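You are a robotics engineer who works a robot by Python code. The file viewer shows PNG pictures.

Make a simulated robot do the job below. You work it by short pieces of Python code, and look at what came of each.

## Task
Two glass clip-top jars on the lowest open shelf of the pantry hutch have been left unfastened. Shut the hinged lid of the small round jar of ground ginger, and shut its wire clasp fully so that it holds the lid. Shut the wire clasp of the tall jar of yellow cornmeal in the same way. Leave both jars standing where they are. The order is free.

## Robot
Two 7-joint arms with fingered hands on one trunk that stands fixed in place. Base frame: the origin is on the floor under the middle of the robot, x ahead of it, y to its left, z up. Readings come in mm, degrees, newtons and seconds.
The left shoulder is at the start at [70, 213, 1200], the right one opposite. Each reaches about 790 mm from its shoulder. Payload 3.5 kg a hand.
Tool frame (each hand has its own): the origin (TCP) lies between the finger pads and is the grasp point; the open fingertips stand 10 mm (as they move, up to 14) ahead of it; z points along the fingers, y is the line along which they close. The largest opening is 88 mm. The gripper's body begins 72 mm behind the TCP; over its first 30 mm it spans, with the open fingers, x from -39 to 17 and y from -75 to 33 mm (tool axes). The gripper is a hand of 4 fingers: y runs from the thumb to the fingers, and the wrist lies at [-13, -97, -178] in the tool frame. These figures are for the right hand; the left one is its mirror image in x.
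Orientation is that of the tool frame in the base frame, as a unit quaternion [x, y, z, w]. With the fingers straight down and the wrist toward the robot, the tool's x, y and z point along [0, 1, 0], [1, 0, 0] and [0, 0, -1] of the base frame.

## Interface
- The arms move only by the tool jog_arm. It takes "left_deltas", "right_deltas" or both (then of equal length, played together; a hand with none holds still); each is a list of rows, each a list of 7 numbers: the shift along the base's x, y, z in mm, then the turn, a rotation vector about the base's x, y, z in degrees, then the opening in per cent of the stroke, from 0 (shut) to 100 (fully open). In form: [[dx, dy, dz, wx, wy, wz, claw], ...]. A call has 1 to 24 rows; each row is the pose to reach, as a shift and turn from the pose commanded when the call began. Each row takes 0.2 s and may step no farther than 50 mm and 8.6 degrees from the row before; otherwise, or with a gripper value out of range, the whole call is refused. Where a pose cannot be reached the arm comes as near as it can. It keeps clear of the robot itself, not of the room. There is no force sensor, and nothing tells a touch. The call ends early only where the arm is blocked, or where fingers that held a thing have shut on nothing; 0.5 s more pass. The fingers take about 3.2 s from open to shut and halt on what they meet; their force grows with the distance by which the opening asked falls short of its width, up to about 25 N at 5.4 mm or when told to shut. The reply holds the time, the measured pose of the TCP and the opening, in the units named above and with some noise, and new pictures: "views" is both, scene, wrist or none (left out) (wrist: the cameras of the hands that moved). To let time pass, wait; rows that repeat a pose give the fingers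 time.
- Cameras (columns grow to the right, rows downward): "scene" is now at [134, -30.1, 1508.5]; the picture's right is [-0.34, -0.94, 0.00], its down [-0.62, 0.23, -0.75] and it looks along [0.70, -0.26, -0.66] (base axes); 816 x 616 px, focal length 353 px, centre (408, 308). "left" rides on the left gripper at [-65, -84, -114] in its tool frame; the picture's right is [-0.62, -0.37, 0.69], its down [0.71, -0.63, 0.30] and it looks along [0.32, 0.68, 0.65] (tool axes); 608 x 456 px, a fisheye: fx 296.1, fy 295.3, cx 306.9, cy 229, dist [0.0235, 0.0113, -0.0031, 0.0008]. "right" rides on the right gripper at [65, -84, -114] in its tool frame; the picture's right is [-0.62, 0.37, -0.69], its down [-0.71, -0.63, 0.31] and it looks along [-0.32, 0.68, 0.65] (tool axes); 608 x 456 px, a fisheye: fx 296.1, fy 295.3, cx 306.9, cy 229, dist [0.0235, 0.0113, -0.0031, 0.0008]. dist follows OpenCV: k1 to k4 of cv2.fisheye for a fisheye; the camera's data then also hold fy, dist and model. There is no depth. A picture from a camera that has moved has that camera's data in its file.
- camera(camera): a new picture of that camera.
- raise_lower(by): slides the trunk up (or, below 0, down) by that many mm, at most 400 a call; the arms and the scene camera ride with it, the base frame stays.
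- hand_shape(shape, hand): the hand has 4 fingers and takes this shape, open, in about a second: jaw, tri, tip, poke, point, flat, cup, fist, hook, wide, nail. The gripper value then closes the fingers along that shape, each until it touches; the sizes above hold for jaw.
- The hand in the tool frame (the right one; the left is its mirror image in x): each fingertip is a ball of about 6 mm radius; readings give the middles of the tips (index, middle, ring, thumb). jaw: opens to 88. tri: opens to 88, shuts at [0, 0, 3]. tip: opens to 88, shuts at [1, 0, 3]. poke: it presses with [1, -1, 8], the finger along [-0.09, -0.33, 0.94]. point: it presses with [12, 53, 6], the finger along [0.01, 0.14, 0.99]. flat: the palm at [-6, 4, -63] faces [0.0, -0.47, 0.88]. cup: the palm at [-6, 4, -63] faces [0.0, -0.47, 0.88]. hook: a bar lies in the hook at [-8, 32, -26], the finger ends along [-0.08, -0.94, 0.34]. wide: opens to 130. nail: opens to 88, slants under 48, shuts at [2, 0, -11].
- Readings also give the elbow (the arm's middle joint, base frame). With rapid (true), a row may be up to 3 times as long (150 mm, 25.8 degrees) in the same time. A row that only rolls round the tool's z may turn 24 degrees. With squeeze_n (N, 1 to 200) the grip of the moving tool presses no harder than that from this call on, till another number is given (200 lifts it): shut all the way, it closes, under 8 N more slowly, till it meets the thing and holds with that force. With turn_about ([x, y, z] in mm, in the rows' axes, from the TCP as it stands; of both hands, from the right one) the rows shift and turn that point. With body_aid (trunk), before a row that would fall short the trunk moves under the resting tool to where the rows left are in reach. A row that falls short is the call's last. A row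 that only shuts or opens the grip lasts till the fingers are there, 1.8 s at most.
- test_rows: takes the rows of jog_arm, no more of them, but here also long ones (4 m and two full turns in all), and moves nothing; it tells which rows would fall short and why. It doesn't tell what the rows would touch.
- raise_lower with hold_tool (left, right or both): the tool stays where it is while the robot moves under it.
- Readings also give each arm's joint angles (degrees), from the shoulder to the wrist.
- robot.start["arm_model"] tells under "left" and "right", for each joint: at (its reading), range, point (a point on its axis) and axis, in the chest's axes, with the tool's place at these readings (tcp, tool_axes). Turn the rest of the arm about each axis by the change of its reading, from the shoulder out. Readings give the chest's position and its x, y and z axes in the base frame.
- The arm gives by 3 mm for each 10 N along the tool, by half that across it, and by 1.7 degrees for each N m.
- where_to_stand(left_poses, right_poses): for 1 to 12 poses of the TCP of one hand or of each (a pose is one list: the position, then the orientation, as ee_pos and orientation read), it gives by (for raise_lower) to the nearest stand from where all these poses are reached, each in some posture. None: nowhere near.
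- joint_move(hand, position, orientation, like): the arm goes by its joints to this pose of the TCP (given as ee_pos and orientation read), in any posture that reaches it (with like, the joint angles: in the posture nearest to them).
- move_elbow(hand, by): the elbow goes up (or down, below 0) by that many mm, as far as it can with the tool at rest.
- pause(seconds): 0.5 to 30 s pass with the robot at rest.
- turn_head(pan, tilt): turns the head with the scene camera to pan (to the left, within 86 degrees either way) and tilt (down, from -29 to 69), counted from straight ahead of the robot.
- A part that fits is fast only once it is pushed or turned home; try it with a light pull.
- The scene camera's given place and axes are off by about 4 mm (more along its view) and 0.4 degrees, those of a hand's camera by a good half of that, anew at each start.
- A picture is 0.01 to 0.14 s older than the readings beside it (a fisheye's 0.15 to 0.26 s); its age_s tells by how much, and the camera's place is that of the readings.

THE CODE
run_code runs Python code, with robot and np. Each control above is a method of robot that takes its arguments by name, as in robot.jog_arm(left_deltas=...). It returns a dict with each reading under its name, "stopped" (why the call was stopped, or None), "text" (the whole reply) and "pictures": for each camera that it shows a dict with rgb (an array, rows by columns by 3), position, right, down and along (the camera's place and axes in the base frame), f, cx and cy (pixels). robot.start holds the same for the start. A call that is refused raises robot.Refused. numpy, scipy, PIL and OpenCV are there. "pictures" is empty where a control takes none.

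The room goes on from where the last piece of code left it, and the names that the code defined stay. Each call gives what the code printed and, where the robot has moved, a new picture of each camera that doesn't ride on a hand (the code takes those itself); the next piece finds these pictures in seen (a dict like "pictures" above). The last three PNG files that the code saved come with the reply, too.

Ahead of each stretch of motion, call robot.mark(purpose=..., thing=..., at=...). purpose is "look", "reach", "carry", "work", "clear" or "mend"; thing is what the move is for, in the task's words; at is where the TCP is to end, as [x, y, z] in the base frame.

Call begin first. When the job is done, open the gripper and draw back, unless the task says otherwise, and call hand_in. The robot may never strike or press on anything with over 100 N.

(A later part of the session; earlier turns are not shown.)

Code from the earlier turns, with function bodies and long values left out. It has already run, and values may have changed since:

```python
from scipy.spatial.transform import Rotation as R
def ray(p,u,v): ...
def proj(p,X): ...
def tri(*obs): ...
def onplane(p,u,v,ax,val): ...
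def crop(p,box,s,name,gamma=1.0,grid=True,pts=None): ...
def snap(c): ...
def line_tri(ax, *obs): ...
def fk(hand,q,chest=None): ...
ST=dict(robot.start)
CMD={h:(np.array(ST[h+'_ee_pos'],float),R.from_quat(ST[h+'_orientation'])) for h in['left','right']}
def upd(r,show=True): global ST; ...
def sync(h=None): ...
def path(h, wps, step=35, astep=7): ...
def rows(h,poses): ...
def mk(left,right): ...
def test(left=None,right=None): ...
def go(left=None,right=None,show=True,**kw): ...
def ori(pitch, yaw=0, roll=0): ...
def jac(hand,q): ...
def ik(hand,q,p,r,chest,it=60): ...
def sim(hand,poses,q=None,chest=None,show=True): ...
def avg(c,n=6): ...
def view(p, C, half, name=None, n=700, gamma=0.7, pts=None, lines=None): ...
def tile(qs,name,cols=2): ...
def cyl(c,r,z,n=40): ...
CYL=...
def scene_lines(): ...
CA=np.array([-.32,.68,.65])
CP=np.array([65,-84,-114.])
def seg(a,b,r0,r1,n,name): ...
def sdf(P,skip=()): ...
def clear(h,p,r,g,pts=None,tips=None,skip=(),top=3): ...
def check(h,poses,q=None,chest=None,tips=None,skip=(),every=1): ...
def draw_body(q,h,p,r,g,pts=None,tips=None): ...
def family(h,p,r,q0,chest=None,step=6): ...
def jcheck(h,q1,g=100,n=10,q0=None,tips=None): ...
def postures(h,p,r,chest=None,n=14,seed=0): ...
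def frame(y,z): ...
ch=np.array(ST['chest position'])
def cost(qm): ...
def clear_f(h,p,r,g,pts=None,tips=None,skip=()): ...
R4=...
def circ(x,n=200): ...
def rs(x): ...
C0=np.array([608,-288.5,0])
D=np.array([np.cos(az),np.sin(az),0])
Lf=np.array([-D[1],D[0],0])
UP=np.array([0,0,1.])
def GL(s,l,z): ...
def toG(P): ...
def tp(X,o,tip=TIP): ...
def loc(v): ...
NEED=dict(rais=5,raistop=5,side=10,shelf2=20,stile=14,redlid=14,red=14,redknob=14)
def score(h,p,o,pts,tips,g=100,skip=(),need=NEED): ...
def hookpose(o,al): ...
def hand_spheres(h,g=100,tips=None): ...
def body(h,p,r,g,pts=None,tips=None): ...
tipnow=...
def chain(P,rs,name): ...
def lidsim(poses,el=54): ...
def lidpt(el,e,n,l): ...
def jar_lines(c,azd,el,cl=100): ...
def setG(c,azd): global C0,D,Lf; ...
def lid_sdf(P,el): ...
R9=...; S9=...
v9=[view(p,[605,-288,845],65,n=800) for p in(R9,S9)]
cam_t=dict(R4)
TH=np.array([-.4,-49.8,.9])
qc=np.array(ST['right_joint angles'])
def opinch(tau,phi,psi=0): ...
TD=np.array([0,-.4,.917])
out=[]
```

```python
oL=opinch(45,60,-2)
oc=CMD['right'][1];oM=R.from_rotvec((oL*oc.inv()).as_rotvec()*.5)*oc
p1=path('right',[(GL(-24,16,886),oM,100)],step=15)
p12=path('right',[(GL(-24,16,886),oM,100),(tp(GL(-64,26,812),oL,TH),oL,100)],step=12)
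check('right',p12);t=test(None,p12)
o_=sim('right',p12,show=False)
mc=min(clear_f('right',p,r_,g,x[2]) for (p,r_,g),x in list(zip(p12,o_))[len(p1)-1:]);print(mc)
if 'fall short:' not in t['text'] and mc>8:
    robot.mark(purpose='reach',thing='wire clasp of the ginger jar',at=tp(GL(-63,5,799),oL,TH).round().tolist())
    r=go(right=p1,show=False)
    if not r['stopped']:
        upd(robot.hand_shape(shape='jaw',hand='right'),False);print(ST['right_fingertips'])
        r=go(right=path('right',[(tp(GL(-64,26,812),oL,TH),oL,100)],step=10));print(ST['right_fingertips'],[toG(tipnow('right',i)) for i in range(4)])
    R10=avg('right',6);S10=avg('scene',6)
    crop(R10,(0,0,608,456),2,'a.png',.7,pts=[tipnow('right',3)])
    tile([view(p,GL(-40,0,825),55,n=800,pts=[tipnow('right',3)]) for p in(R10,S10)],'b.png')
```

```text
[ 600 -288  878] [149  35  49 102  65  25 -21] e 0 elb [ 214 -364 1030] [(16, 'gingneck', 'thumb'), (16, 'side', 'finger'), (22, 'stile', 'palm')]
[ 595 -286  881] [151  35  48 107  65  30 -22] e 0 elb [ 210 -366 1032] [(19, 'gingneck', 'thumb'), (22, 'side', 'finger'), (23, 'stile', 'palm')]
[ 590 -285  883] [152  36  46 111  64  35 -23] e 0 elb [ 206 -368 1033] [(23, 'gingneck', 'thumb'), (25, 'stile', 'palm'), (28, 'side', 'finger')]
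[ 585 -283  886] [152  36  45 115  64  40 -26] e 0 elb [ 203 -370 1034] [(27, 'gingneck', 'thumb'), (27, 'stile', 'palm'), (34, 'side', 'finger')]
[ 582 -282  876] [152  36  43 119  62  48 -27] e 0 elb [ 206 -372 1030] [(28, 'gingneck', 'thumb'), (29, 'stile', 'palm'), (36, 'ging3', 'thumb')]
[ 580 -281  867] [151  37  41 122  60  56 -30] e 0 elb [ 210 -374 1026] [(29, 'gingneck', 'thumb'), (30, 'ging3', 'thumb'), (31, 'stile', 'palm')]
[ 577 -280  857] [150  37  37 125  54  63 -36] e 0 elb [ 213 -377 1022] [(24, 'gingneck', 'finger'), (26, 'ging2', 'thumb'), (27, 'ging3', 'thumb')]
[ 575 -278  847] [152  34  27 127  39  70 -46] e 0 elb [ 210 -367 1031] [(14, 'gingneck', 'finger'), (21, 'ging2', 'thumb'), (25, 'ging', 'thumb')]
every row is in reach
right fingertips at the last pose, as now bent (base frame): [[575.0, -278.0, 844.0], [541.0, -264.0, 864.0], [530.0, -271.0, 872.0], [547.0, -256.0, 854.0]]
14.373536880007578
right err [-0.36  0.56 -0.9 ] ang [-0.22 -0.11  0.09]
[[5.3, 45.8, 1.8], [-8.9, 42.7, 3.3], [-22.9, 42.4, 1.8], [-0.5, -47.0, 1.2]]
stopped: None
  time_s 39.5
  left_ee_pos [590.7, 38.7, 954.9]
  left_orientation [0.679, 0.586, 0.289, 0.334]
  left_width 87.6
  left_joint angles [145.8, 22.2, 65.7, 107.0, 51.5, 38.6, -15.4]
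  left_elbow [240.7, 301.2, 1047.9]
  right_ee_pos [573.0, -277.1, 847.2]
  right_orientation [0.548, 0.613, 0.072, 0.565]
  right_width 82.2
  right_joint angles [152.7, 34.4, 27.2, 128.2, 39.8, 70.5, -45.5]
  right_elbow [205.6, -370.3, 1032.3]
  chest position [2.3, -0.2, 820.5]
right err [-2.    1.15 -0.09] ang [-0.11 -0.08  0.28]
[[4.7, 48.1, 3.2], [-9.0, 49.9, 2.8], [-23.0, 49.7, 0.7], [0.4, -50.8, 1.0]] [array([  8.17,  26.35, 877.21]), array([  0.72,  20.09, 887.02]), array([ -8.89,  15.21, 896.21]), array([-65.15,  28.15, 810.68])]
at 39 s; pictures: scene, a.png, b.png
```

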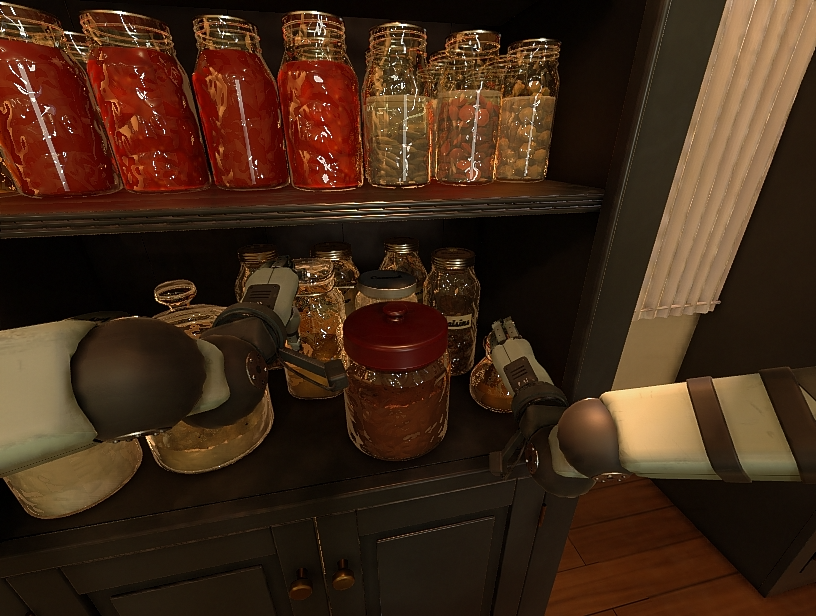

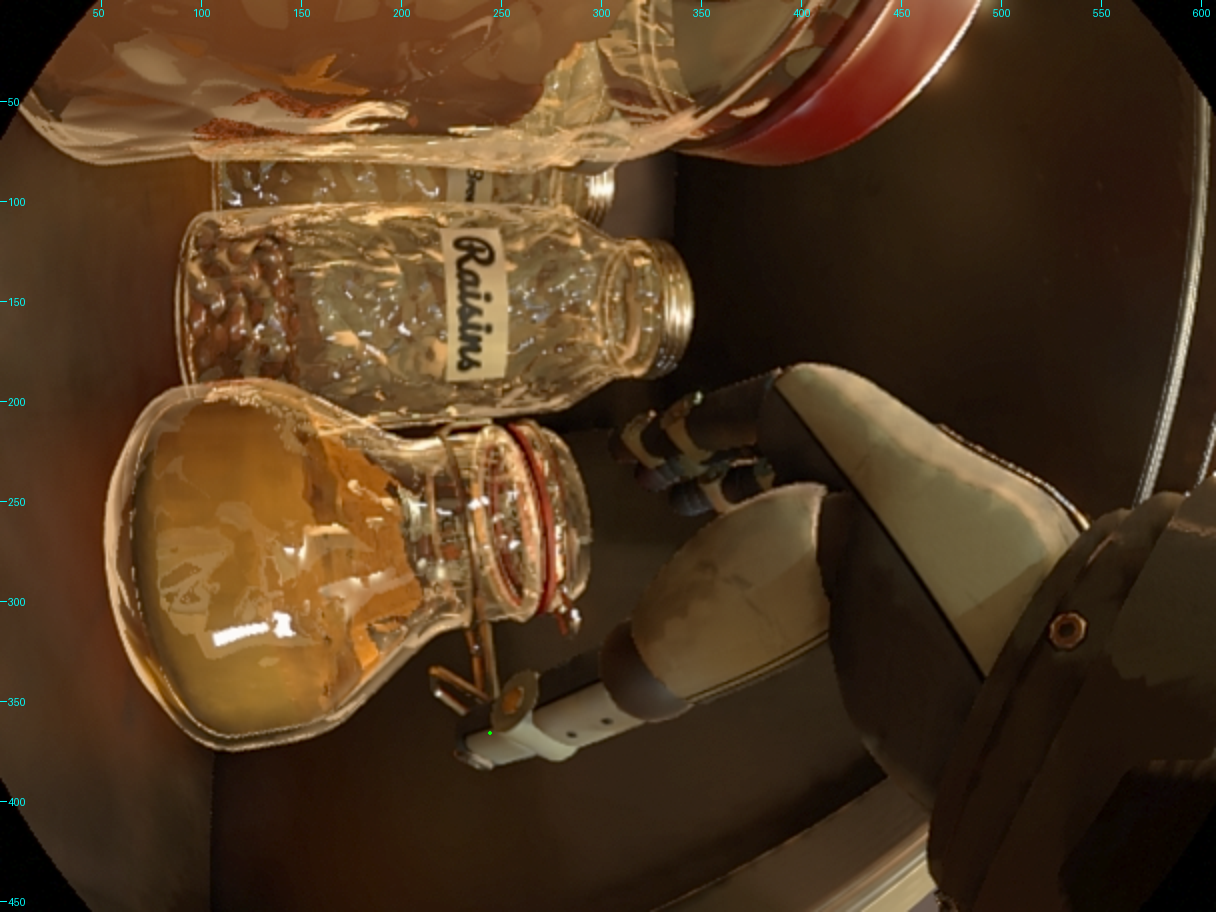

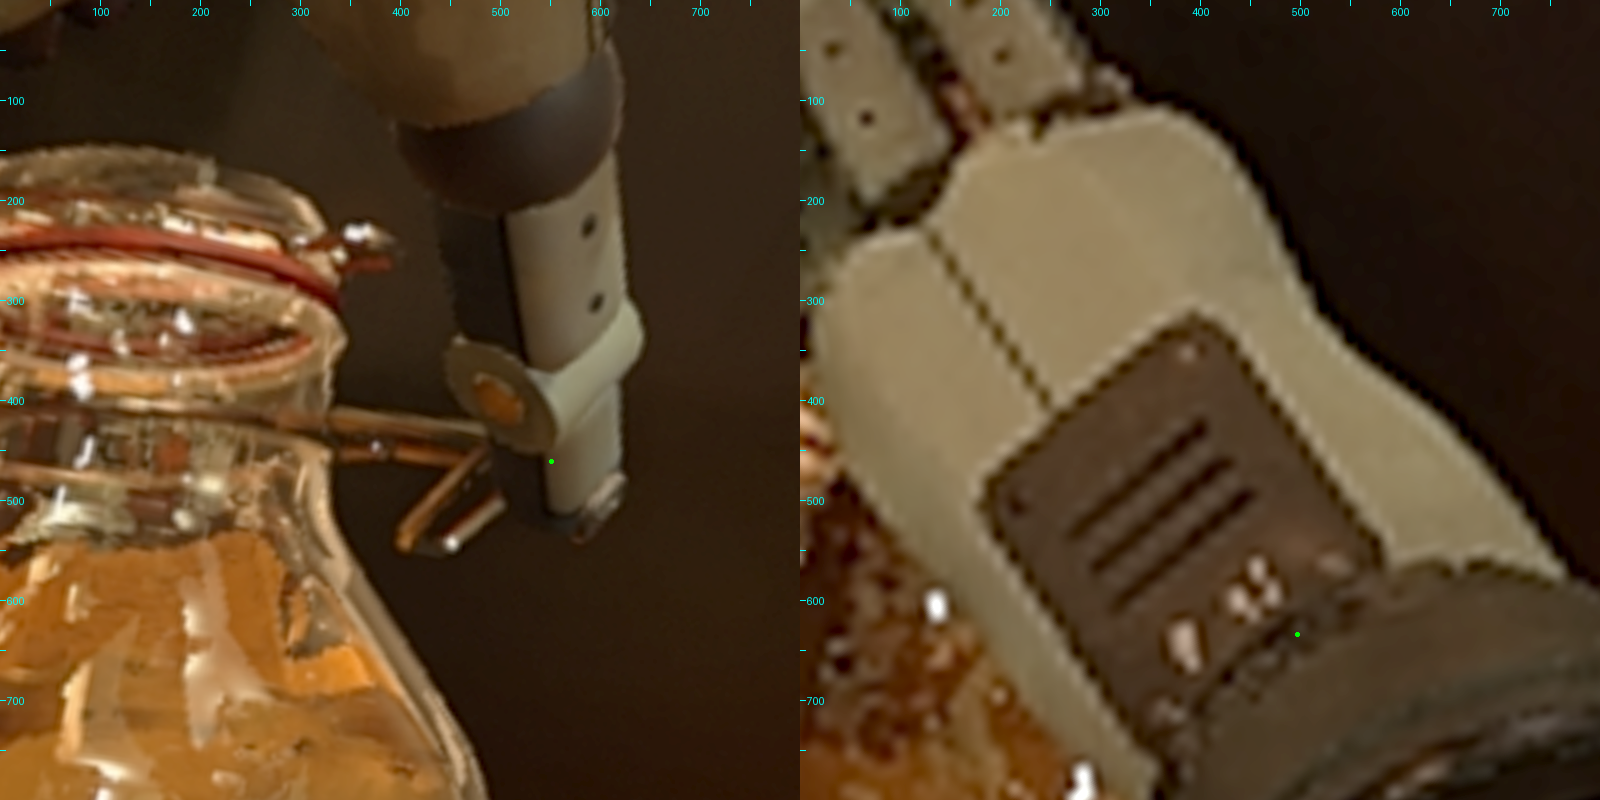

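```python
v10=view(R10,GL(-40,0,825),55,n=800)
for nm,o in dict(farbase=((v9[0],555,492),(v10,378,447)),levnear=((v9[0],592,640),(v10,402,545)),levfar=((v9[0],596,574),(v10,452,546)),catchnear=((v9[0],586,414),(v10,358,232)),catchfar=((v9[0],582,381),(v10,390,264))).items():
    X,e=tri(*o);print(nm,X,e,toG(X))
PS,PZ=-37.2,821.5
def loop_lines(cl):
    cc,sc=np.cos(np.radians(cl)),np.sin(np.radians(cl))
    cp=lambda e,n,ll:GL(PS-e*sc-n*cc,ll,PZ+e*cc-n*sc)
    return [[cp(0,0,11.5),cp(31,0,11.5),cp(31,0,-11.5),cp(0,0,-11.5),cp(0,0,11.5)],[cp(22,0,11.5),cp(9,13,11),cp(9,13,-11),cp(22,0,-11.5)]]
def looppt(cl,e,n,ll):
    cc,sc=np.cos(np.radians(cl)),np.sin(np.radians(cl));return GL(PS-e*sc-n*cc,ll,PZ+e*cc-n*sc)
tile([view(p,GL(-35,0,830),55,n=800,lines=loop_lines(100)+[cyl(C0,30,848.3),cyl(C0,30,PZ)]) for p in(R10,R9)],'a.png')
```

```text
farbase [ 590.35 -311.28  821.01] [1.5, 1.5] [-35.22 -10.11 821.01]
levnear [ 572.69 -300.5   804.4 ] [0.7, 0.7] [-43.5    8.85 804.4 ]
levfar [ 580.89 -315.28  805.6 ] [0.0, 0.0] [-45.26  -7.96 805.6 ]
catchnear [ 578.35 -298.52  847.77] [1.7, 1.7] [-37.73   7.23 847.77]
catchfar [ 585.23 -308.87  846.97] [1.1, 1.1] [-38.03  -5.2  846.97]
at 39 s; pictures: a.png
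```

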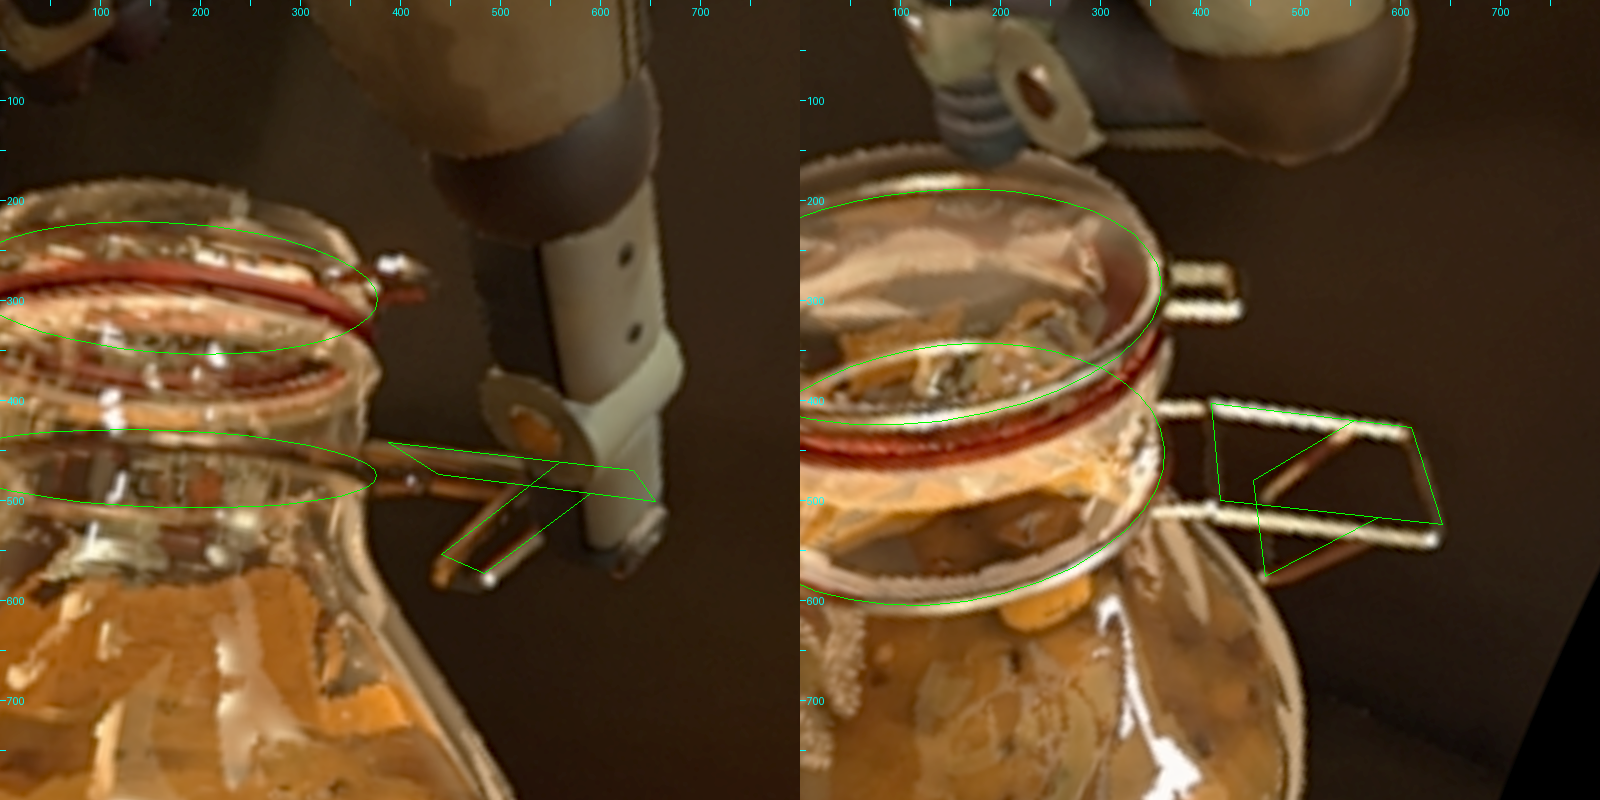

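```python
PS,PZ=-36.2,820.7
TH=np.array(ST['right_fingertips'][3]);TS=TH-8*TD
def thp(cl,e,n,tau,phi=60,psi=0,l=13,g=100):
    o=opinch(tau,phi,psi);return (tp(looppt(cl,e,n,l),o,TS),o,g)
wp=[thp(100,26,11,45,60,-2,19),thp(100,26,11,45,60,-2),thp(90,26,8.5,41),thp(75,26,8.5,36),thp(60,26,8,31),thp(45,26,8,26)]
pp=path('right',wp,step=8,astep=5.5)
check('right',pp);t=test(None,pp)
o_=sim('right',pp,show=False)
mc=min(clear_f('right',p,r_,g,x[2]) for (p,r_,g),x in zip(pp,o_));print(mc)
if 'fall short:' not in t['text'] and mc>1.5:
    robot.mark(purpose='work',thing='wire clasp of the ginger jar',at=GL(0,5,845).round().tolist())
    r=go(right=pp,show=False);print(ST['right_fingertips'],[toG(tipnow('right',i)) for i in range(4)])
    R11=avg('right',6);S11=avg('scene',3)
    crop(R11,(0,0,608,456),2,'a.png',.7)
    tile([view(p,GL(-25,0,835),60,n=800,lines=loop_lines(45)+[cyl(C0,30,848.3)]) for p in(R11,S11)],'b.png')
```

```text
[ 579 -281  844] [153  31  22 126  33  70 -47] e 0 elb [ 209 -355 1040] [(11, 'gingneck', 'finger'), (17, 'ging2', 'thumb'), (20, 'ging', 'thumb')]
[ 583 -284  840] [153  29  19 126  29  70 -47] e 0 elb [ 211 -346 1044] [(8, 'gingneck', 'finger'), (14, 'ging2', 'thumb'), (16, 'ging', 'thumb')]
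[ 586 -287  837] [153  27  16 125  25  70 -48] e 0 elb [ 213 -338 1048] [(4, 'gingneck', 'finger'), (11, 'ging2', 'thumb'), (12, 'ging', 'thumb')]
[ 590 -292  837] [154  24  12 124  20  69 -48] e 0 elb [ 213 -328 1053] [(4, 'gingneck', 'finger'), (10, 'ging2', 'thumb'), (12, 'ging', 'thumb')]
[ 589 -291  841] [158  18   5 124  10  63 -51] e 0 elb [ 200 -303 1071] [(6, 'gingneck', 'finger'), (14, 'ging2', 'thumb'), (16, 'stile', 'wrist')]
[ 590 -290  845] [160  17   6 123  13  56 -52] e 0 elb [ 192 -298 1077] [(5, 'gingneck', 'finger'), (18, 'stile', 'wrist'), (19, 'ging2', 'thumb')]
[ 592 -289  849] [162  16   7 122  16  49 -53] e 0 elb [ 186 -290 1082] [(6, 'gingneck', 'finger'), (21, 'side', 'thumb'), (21, 'stile', 'wrist')]
[ 596 -286  852] [162  14   7 120  17  42 -54] e 0 elb [ 183 -281 1086] [(4, 'gingneck', 'finger'), (22, 'side', 'thumb'), (25, 'ging3', 'thumb')]
every row is in reach
right fingertips at the last pose, as now bent (base frame): [[633.0, -259.0, 868.0], [634.0, -267.0, 879.0], [631.0, -274.0, 892.0], [559.0, -312.0, 829.0]]
4.101749673146401
right err [-0.52  1.01  0.24] ang [-0.15 -0.06 -0.04]
[[4.7, 48.1, 3.2], [-9.0, 49.9, 2.8], [-23.0, 49.7, 0.7], [0.4, -50.8, 1.0]] [array([ 29.66,   8.03, 867.96]), array([ 26.  ,   1.56, 879.61]), array([ 20.04,  -3.59, 891.38]), array([-61.37,   7.75, 829.  ])]
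at 41 s; pictures: scene, a.png, b.png
```

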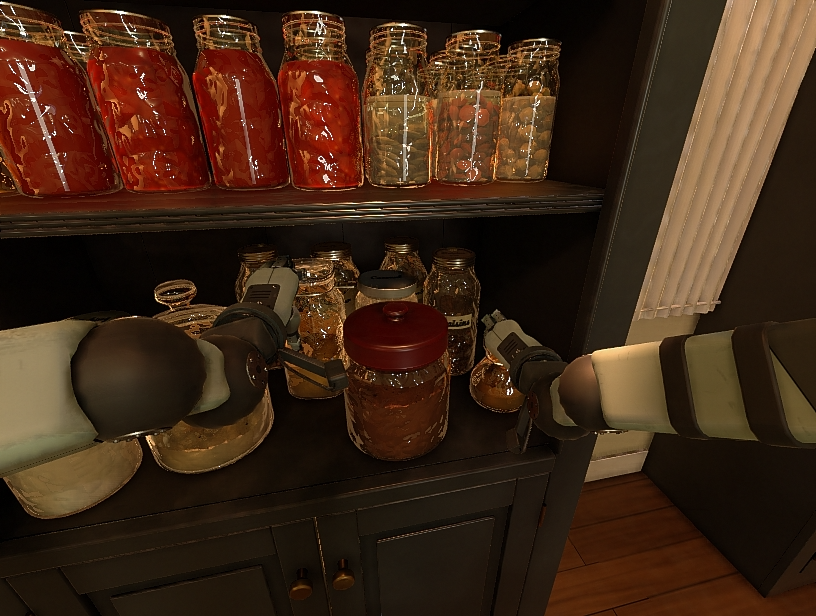

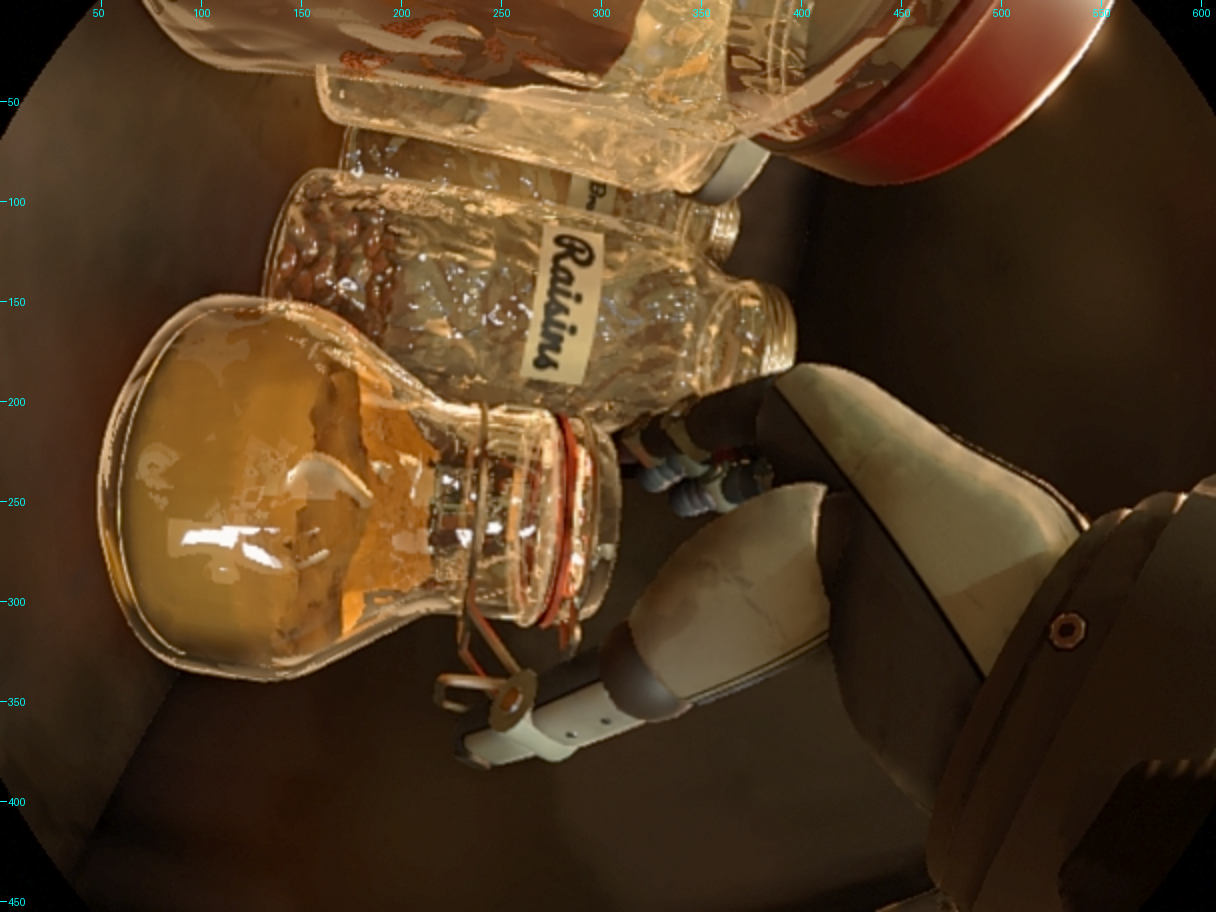

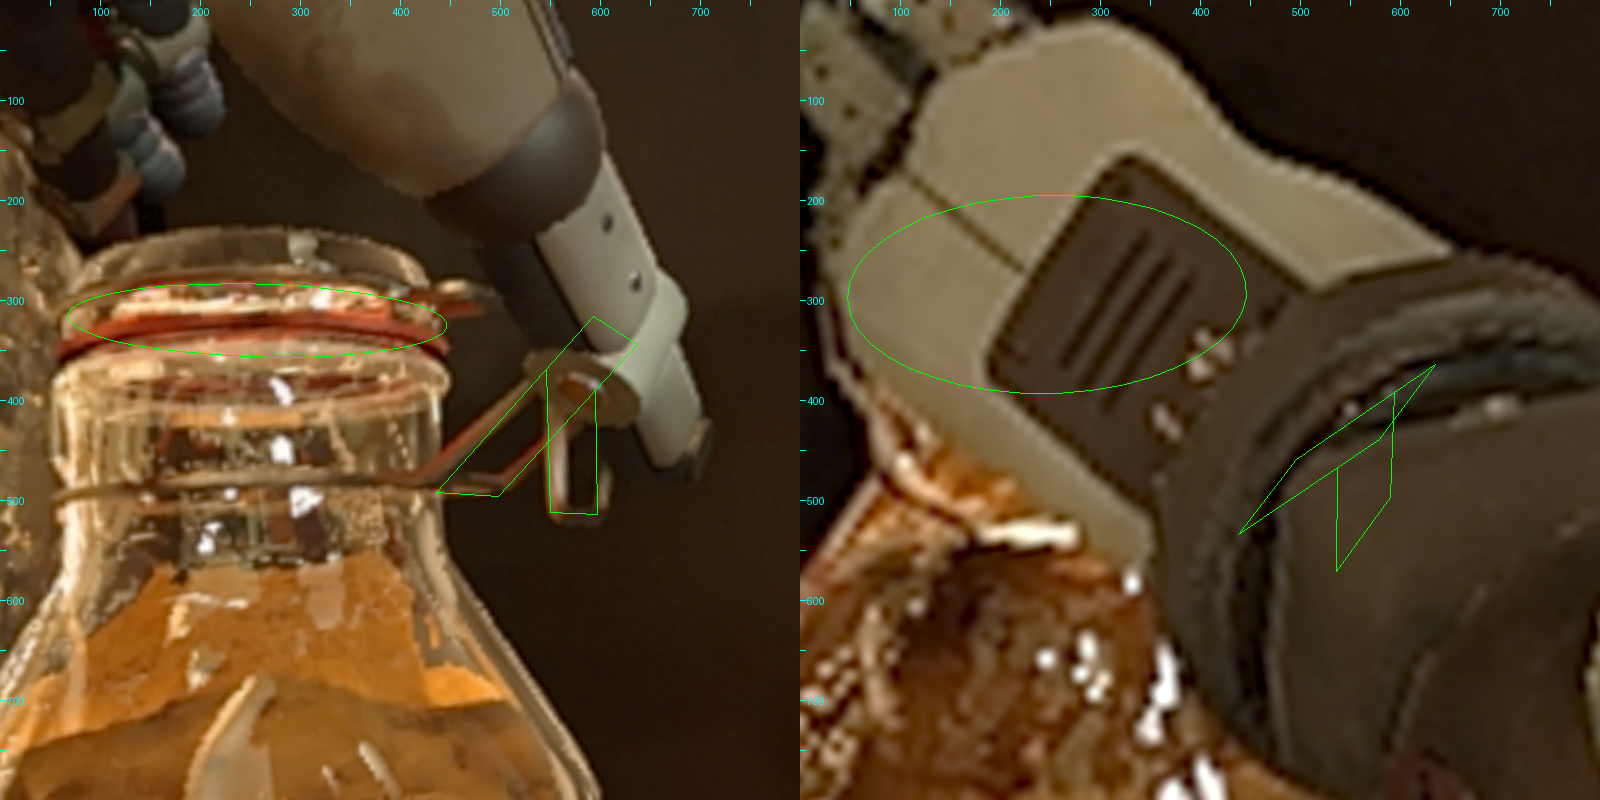

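```python
wp=[thp(32,26.5,8,21,60,1),thp(21,27,8,16,60,3),thp(19,27.5,8,9,60,4.5),thp(19,28,8,2,60,5)]
pp=path('right',wp,step=8,astep=5.5)
check('right',pp);t=test(None,pp)
for p,o,g in pp: print([toG(p+o.apply(x)).round(1) for x in ST['right_fingertips']])
o_=sim('right',pp,show=False)
mc=min(clear_f('right',p,r_,g,x[2]) for (p,r_,g),x in zip(pp,o_));print(mc)
if 'fall short:' not in t['text'] and mc>1.5:
    r=go(right=pp,show=True);print(ST['right_fingertips'],[toG(tipnow('right',i)) for i in range(4)])
    R12=avg('right',6);S12=avg('scene',3)
    crop(R12,(0,0,608,456),2,'a.png',.7)
    tile([view(p,GL(-5,0,835),65,n=800,lines=loop_lines(19)+[cyl(C0,30,848.3)]) for p in(R12,S12)],'b.png')
```

```text
[ 599 -283  853] [163  13   7 117  17  36 -58] e 0 elb [ 180 -276 1088] [(4, 'gingneck', 'finger'), (24, 'side', 'thumb'), (26, 'ging3', 'thumb')]
[ 602 -279  853] [163  13   7 115  15  30 -63] e 0 elb [ 178 -273 1090] [(7, 'gingneck', 'finger'), (26, 'side', 'thumb'), (27, 'ging3', 'thumb')]
[ 603 -278  851] [163  12   7 114  15  26 -65] e 0 elb [ 178 -269 1091] [(8, 'gingneck', 'finger'), (26, 'side', 'thumb'), (27, 'ging3', 'thumb')]
[ 603 -277  849] [163  11   7 113  15  23 -67] e 0 elb [ 179 -265 1091] [(7, 'gingneck', 'finger'), (26, 'side', 'thumb'), (27, 'ging3', 'thumb')]
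[ 603 -276  846] [163  10   7 112  15  19 -68] e 0 elb [ 180 -259 1092] [(7, 'gingneck', 'finger'), (26, 'side', 'thumb'), (28, 'ging3', 'thumb')]
[ 603 -276  843] [163   9   7 111  16  16 -70] e 0 elb [ 182 -253 1092] [(8, 'gingneck', 'finger'), (24, 'ging3', 'finger'), (26, 'side', 'thumb')]
every row is in reach
right fingertips at the last pose, as now bent (base frame): [[639.0, -244.0, 839.0], [645.0, -249.0, 852.0], [647.0, -252.0, 865.0], [565.0, -308.0, 841.0]]
[array([ 35.5,   8.5, 865.3]), array([ 32.9,   2. , 877.2]), array([ 28.1,  -3.3, 889.4]), array([-58.6,   6.6, 834.4])]
[array([ 41.2,  11.8, 861.3]), array([ 39.9,   5.3, 873.3]), array([ 36.4,  -0.1, 886. ]), array([-55.1,   6.5, 838.6])]
[array([ 42.3,  13.1, 856. ]), array([ 41.9,   6.6, 868.1]), array([ 39.2,   1.2, 881. ]), array([-55. ,   6.5, 839.3])]
[array([ 43.3,  14.4, 850.7]), array([ 43.7,   7.9, 862.9]), array([ 41.9,   2.6, 875.9]), array([-54.8,   6.5, 840. ])]
[array([ 43.4,  14.9, 845.1]), array([ 44.5,   8.4, 857.2]), array([ 43.5,   3.2, 870.3]), array([-55.2,   6.4, 840.4])]
[array([ 43.2,  15.3, 839.4]), array([ 45.2,   8.9, 851.5]), array([ 45. ,   3.7, 864.7]), array([-55.4,   6.4, 840.8])]
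4.2532808349748965
stopped: None
  time_s 42.9
  left_ee_pos [591.1, 39.0, 954.6]
  left_orientation [0.679, 0.587, 0.29, 0.333]
  left_width 87.6
  left_joint angles [145.8, 22.2, 65.7, 107.0, 51.5, 38.6, -15.4]
  left_elbow [240.7, 301.2, 1047.9]
  right_ee_pos [601.6, -274.7, 843.8]
  right_orientation [0.372, 0.781, -0.197, 0.46]
  right_width 82.2
  right_joint angles [163.9, 8.5, 6.9, 111.7, 15.9, 16.0, -69.7]
  right_elbow [179.2, -252.2, 1096.0]
  chest position [2.5, 0.1, 820.5]
right err [-1.2   1.5   0.39] ang [-0.07 -0.03  0.2 ]
[[4.7, 48.1, 3.2], [-9.0, 49.9, 2.8], [-23.0, 49.7, 0.7], [0.4, -50.8, 1.0]] [array([ 43.09,  17.36, 839.8 ]), array([ 45.05,  11.02, 851.92]), array([ 44.87,   5.82, 865.09]), array([-55.49,   8.13, 841.2 ])]
at 43 s; pictures: scene, a.png, b.png
```

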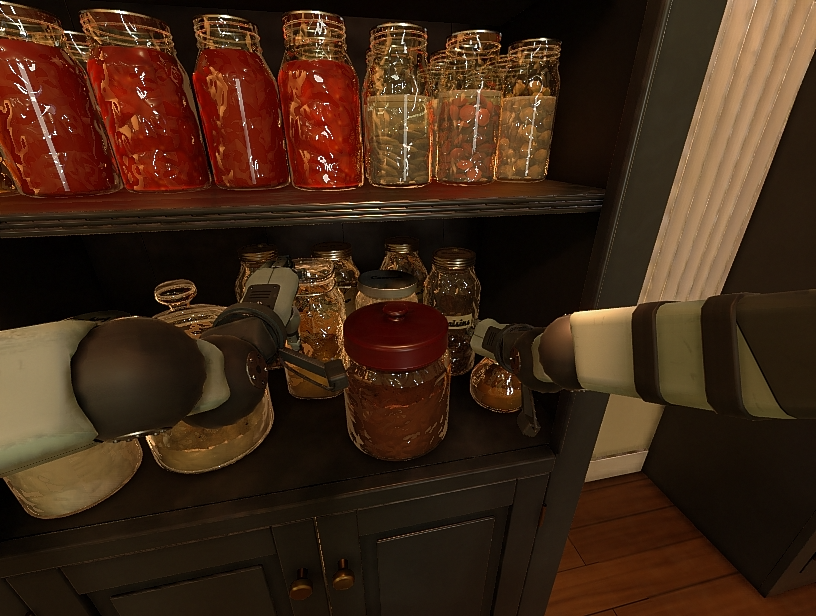

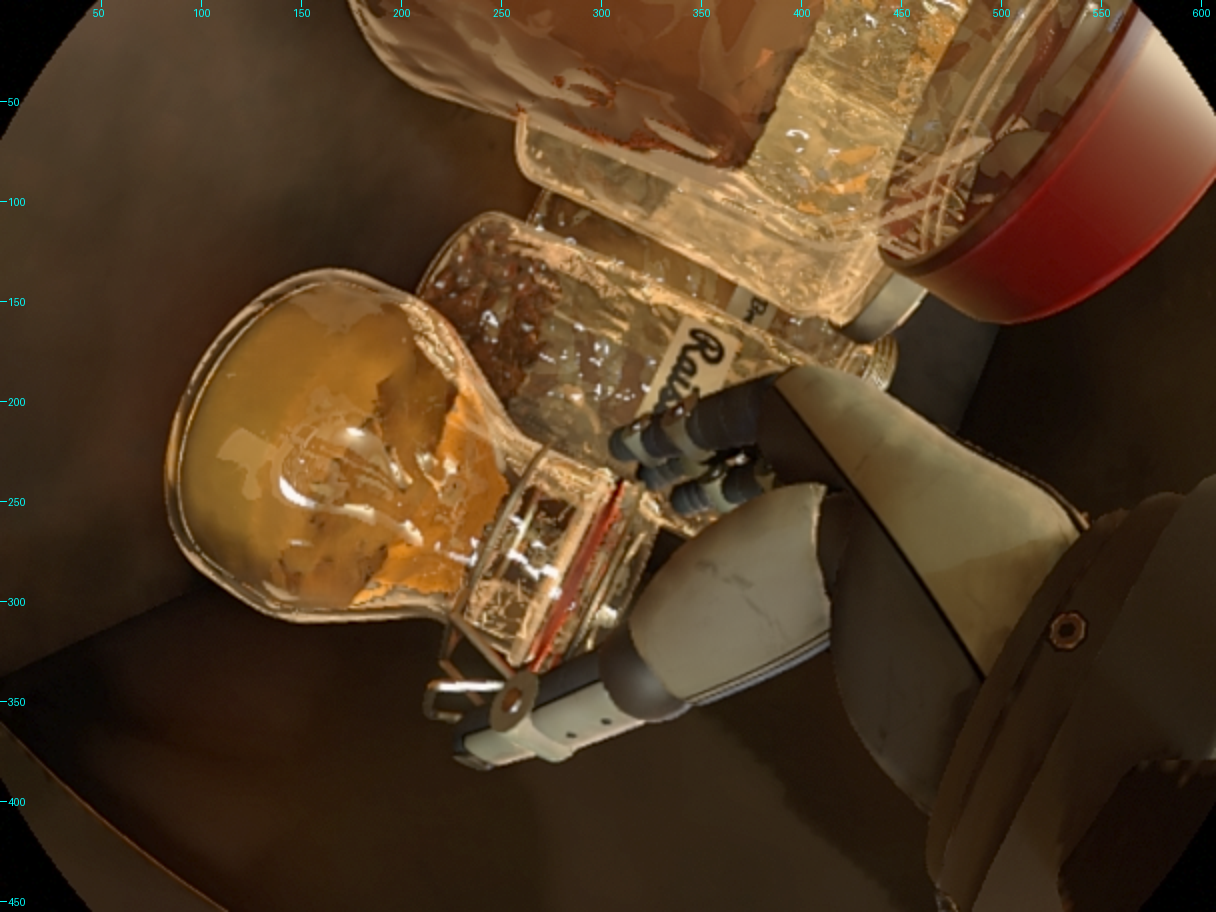

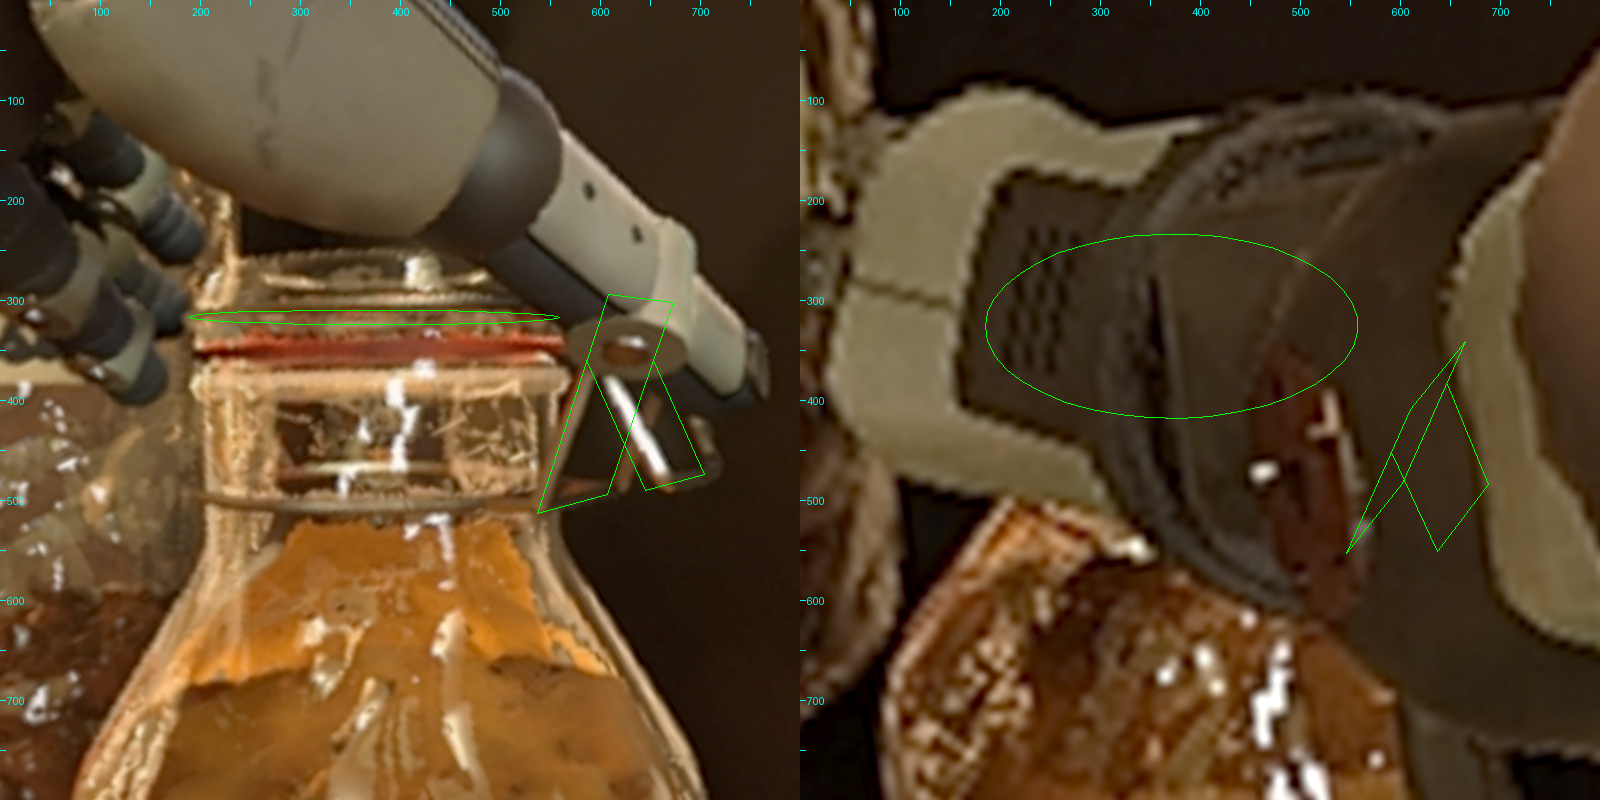

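```python
p,o=CMD['right'];p2=p-2.5*Lf
r=go(right=[(p2,o,100),(p2,o,70)],squeeze_n=5,show=False);print(r['text'].split('right_ee_pos')[1]);print([toG(tipnow('right',i)) for i in range(4)])
R13=avg('right',6)
crop(R13,(0,0,608,456),2,'a.png',.7)
tile([view(p,GL(-15,0,835),60,n=800,lines=loop_lines(0)+[cyl(C0,30,848.3)]) for p in(R13,R12)],'b.png')
```

```text
right err [-0.63  0.94  0.79] ang [ 0.03 -0.19  0.19]
: [603.6, -277.3, 844.2]
right_orientation: [0.373, 0.781, -0.196, 0.461]
right_width: 66.8
right_shape: jaw
right_fingertips: [[4.7, 36.2, 3.8], [-8.9, 39.8, 3.2], [-22.6, 34.6, -0.7], [1.0, -37.8, 3.6]]
right_joint angles: [163.7, 8.7, 6.8, 111.3, 15.6, 16.0, -69.9]
right_elbow: [178.2, -256.3, 1090.9]
right joints allow a turn about the tool's z of: [90.0, -100.0]
trunk travel left (down, up): [-384.0, 456.0]
chest position: [2.6, -0.0, 820.5]
chest axes: [[1.0, 0.0001, -0.0031], [-0.0001, 1.0, 0.0002], [0.0031, -0.0002, 1.0]]
head pan, tilt: [-11.9, 25.1]
[array([ 31.46,  12.47, 839.6 ]), array([ 35.16,   6.52, 851.82]), array([ 29.78,   2.57, 865.43]), array([-42.15,   4.1 , 840.11])]
at 45 s; pictures: scene, a.png, b.png
```

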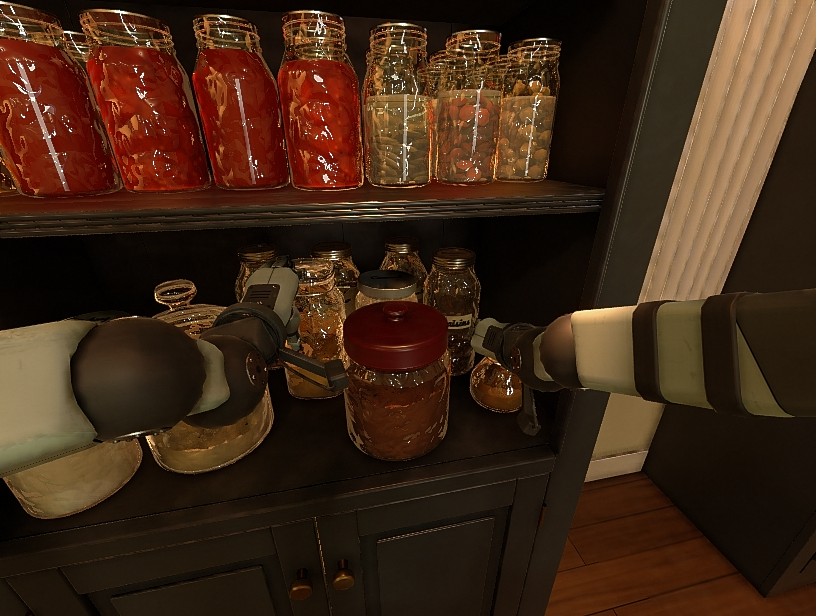

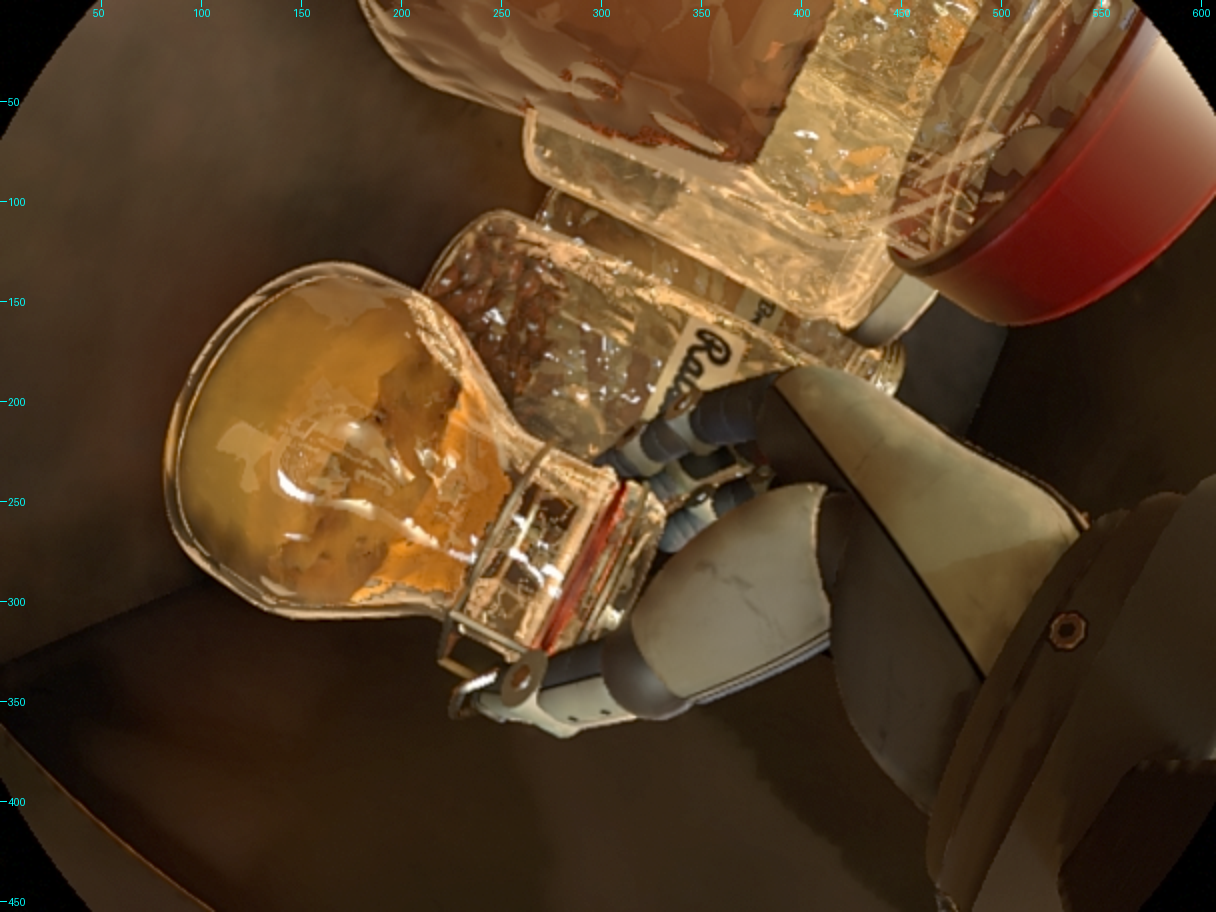

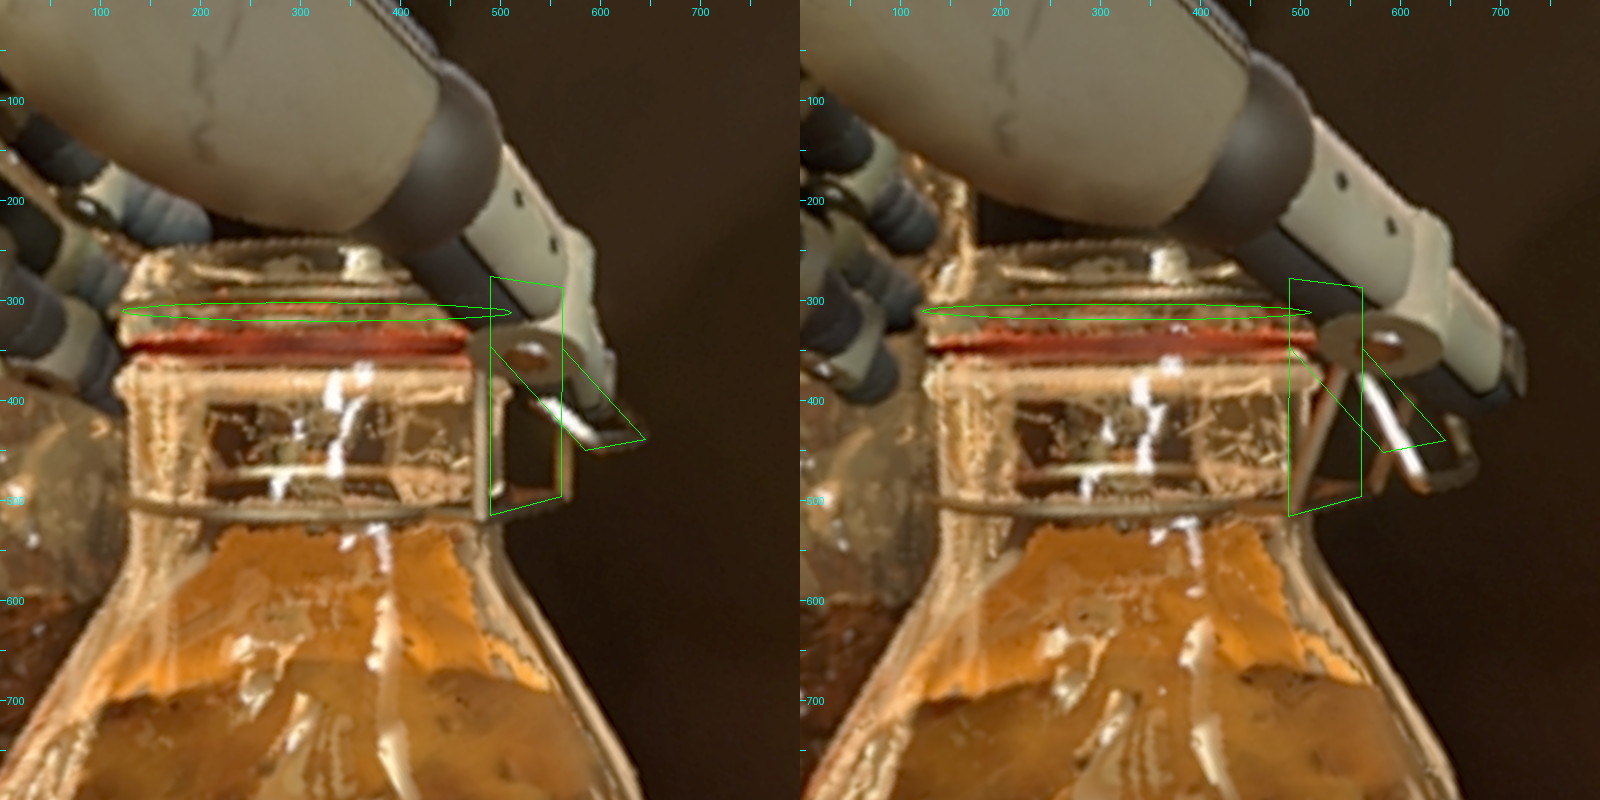

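```python
p,o=CMD['right'];Cz=C0+[0,0,p[2]]
pt=[]
for a in(-4,-8,-12,-15):
    Rz=R.from_euler('z',a,degrees=True);pt.append((Cz+Rz.apply(p-Cz),Rz*o,70))
qq=check('right',pt,skip=('gingneck',));t=test(None,pt)
pe,oe,_=pt[-1]
sv=CMD['right'];CMD['right']=(pe,oe)
po=path('right',[(pe+[-6,10,40],oe,100),((520,-245,895),ori(25,-5,-15),100)],step=30);CMD['right']=sv
check('right',po,q=qq)
```

```text
[ 605 -278  843] [162   6   8 109  20  15 -64] e 0 elb [ 188 -238 1091] [(21, 'ging3', 'finger'), (33, 'ging2', 'finger'), (35, 'side', 'thumb')]
[ 605 -277  843] [161   3   9 108  25  13 -59] e 0 elb [ 194 -222 1090] [(21, 'ging3', 'finger'), (33, 'ging2', 'finger'), (33, 'red', 'palm')]
[ 605 -276  843] [159   0  10 106  29  11 -54] e 0 elb [ 200 -207 1087] [(21, 'ging3', 'finger'), (30, 'red', 'palm'), (33, 'ging2', 'finger')]
[ 606 -276  843] [158  -2  11 104  33   9 -51] e 0 elb [ 205 -197 1084] [(21, 'ging3', 'finger'), (27, 'red', 'palm'), (28, 'redlid', 'wrist')]
every row is in reach
right fingertips at the last pose, as now bent (base frame): [[638.0, -261.0, 838.0], [643.0, -265.0, 851.0], [640.0, -271.0, 865.0], [572.0, -293.0, 840.0]]
[ 603 -271  863] [160  -2  11 103  33   6 -52] e 0 elb [ 194 -195 1089] [(4, 'gingneck', 'finger'), (26, 'redlid', 'wrist'), (27, 'red', 'palm')]
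[ 600 -266  883] [162  -3  12 102  33   3 -53] e 0 elb [ 184 -193 1094] [(22, 'gingneck', 'finger'), (24, 'redlid', 'palm'), (32, 'red', 'finger')]
[ 590 -263  885] [165   0  13 104  33   2 -50] e 0 elb [ 173 -206 1099] [(24, 'gingneck', 'finger'), (27, 'redlid', 'palm'), (35, 'red', 'finger')]
[ 580 -261  886] [167   3  14 106  32   1 -46] e 0 elb [ 161 -221 1103] [(27, 'gingneck', 'finger'), (30, 'redlid', 'palm'), (39, 'red', 'finger')]
[ 570 -258  888] [169   6  15 108  32   0 -43] e 0 elb [ 150 -236 1105] [(31, 'gingneck', 'finger'), (33, 'redlid', 'palm'), (37, 'stile', 'thumb')]
[ 560 -256  889] [170  14  21 109  38   1 -42] e 0 elb [ 145 -273 1101] [(35, 'gingneck', 'finger'), (35, 'stile', 'thumb'), (36, 'redlid', 'finger')]
[ 550 -253  891] [170  21  27 111  43   2 -41] e 0 elb [ 143 -307 1092] [(37, 'stile', 'thumb'), (40, 'gingneck', 'finger'), (40, 'redlid', 'finger')]
[ 540 -250  892] [170  28  32 112  47   3 -38] e 0 elb [ 139 -336 1081] [(41, 'stile', 'thumb'), (44, 'redlid', 'finger'), (46, 'gingneck', 'finger')]
[ 530 -248  894] [170  33  36 114  51   4 -36] e 0 elb [ 136 -361 1069] [(43, 'stile', 'palm'), (48, 'redlid', 'finger'), (51, 'gingneck', 'finger')]
[ 520 -245  895] [170  39  40 116  54   4 -32] e 0 elb [ 133 -383 1055] [(38, 'stile', 'palm'), (53, 'redlid', 'finger'), (56, 'gingneck', 'finger')]
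at 45 s; pictures: scene
```

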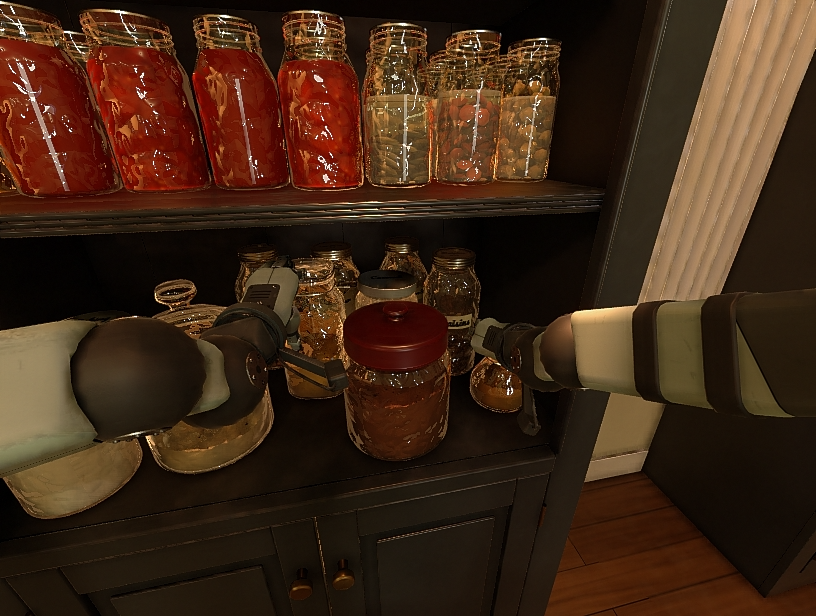

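```python
robot.mark(purpose='mend',thing='ginger jar, back to its first heading',at=pe.round().tolist())
r=go(right=pt,show=False);print(r['right_width'])
if not r['stopped']:
    robot.mark(purpose='clear',thing='ginger jar',at=[585,-260,885])
    r=go(right=[(pe,oe,100)]+[(pe+np.array(x),oe,100) for x in([-2,4,10],[-6,10,26],[-12,14,40])])
    setG((613.4,-282.8),22)
    R14=avg('right',8);S14=avg('scene',4)
    crop(R14,(0,0,608,456),2,'a.png',.7)
    tile([view(R14,GL(-15,0,835),55,n=800),view(R14,GL(-15,0,835),55,n=800,lines=loop_lines(0)+[cyl(C0,30,848.3)])],'b.png')
```

```text
right err [-0.32 -0.37  0.59] ang [-0.04 -0.16  0.1 ]
61.7
stopped: None
  time_s 48.8
  left_ee_pos [591.0, 39.1, 954.7]
  left_orientation [0.679, 0.587, 0.29, 0.333]
  left_width 87.6
  left_joint angles [145.8, 22.2, 65.7, 107.0, 51.5, 38.6, -15.5]
  left_elbow [240.7, 301.2, 1047.9]
  right_ee_pos [592.9, -260.7, 883.6]
  right_orientation [0.471, 0.726, -0.256, 0.431]
  right_width 85.6
  right_joint angles [164.5, -3.4, 12.5, 104.0, 33.3, 2.8, -52.2]
  right_elbow [174.9, -188.7, 1096.5]
  chest position [2.4, 0.2, 820.5]
right err [-0.82  1.33  0.19] ang [-0.15 -0.03  0.18]
at 49 s; pictures: scene, a.png, b.png
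```

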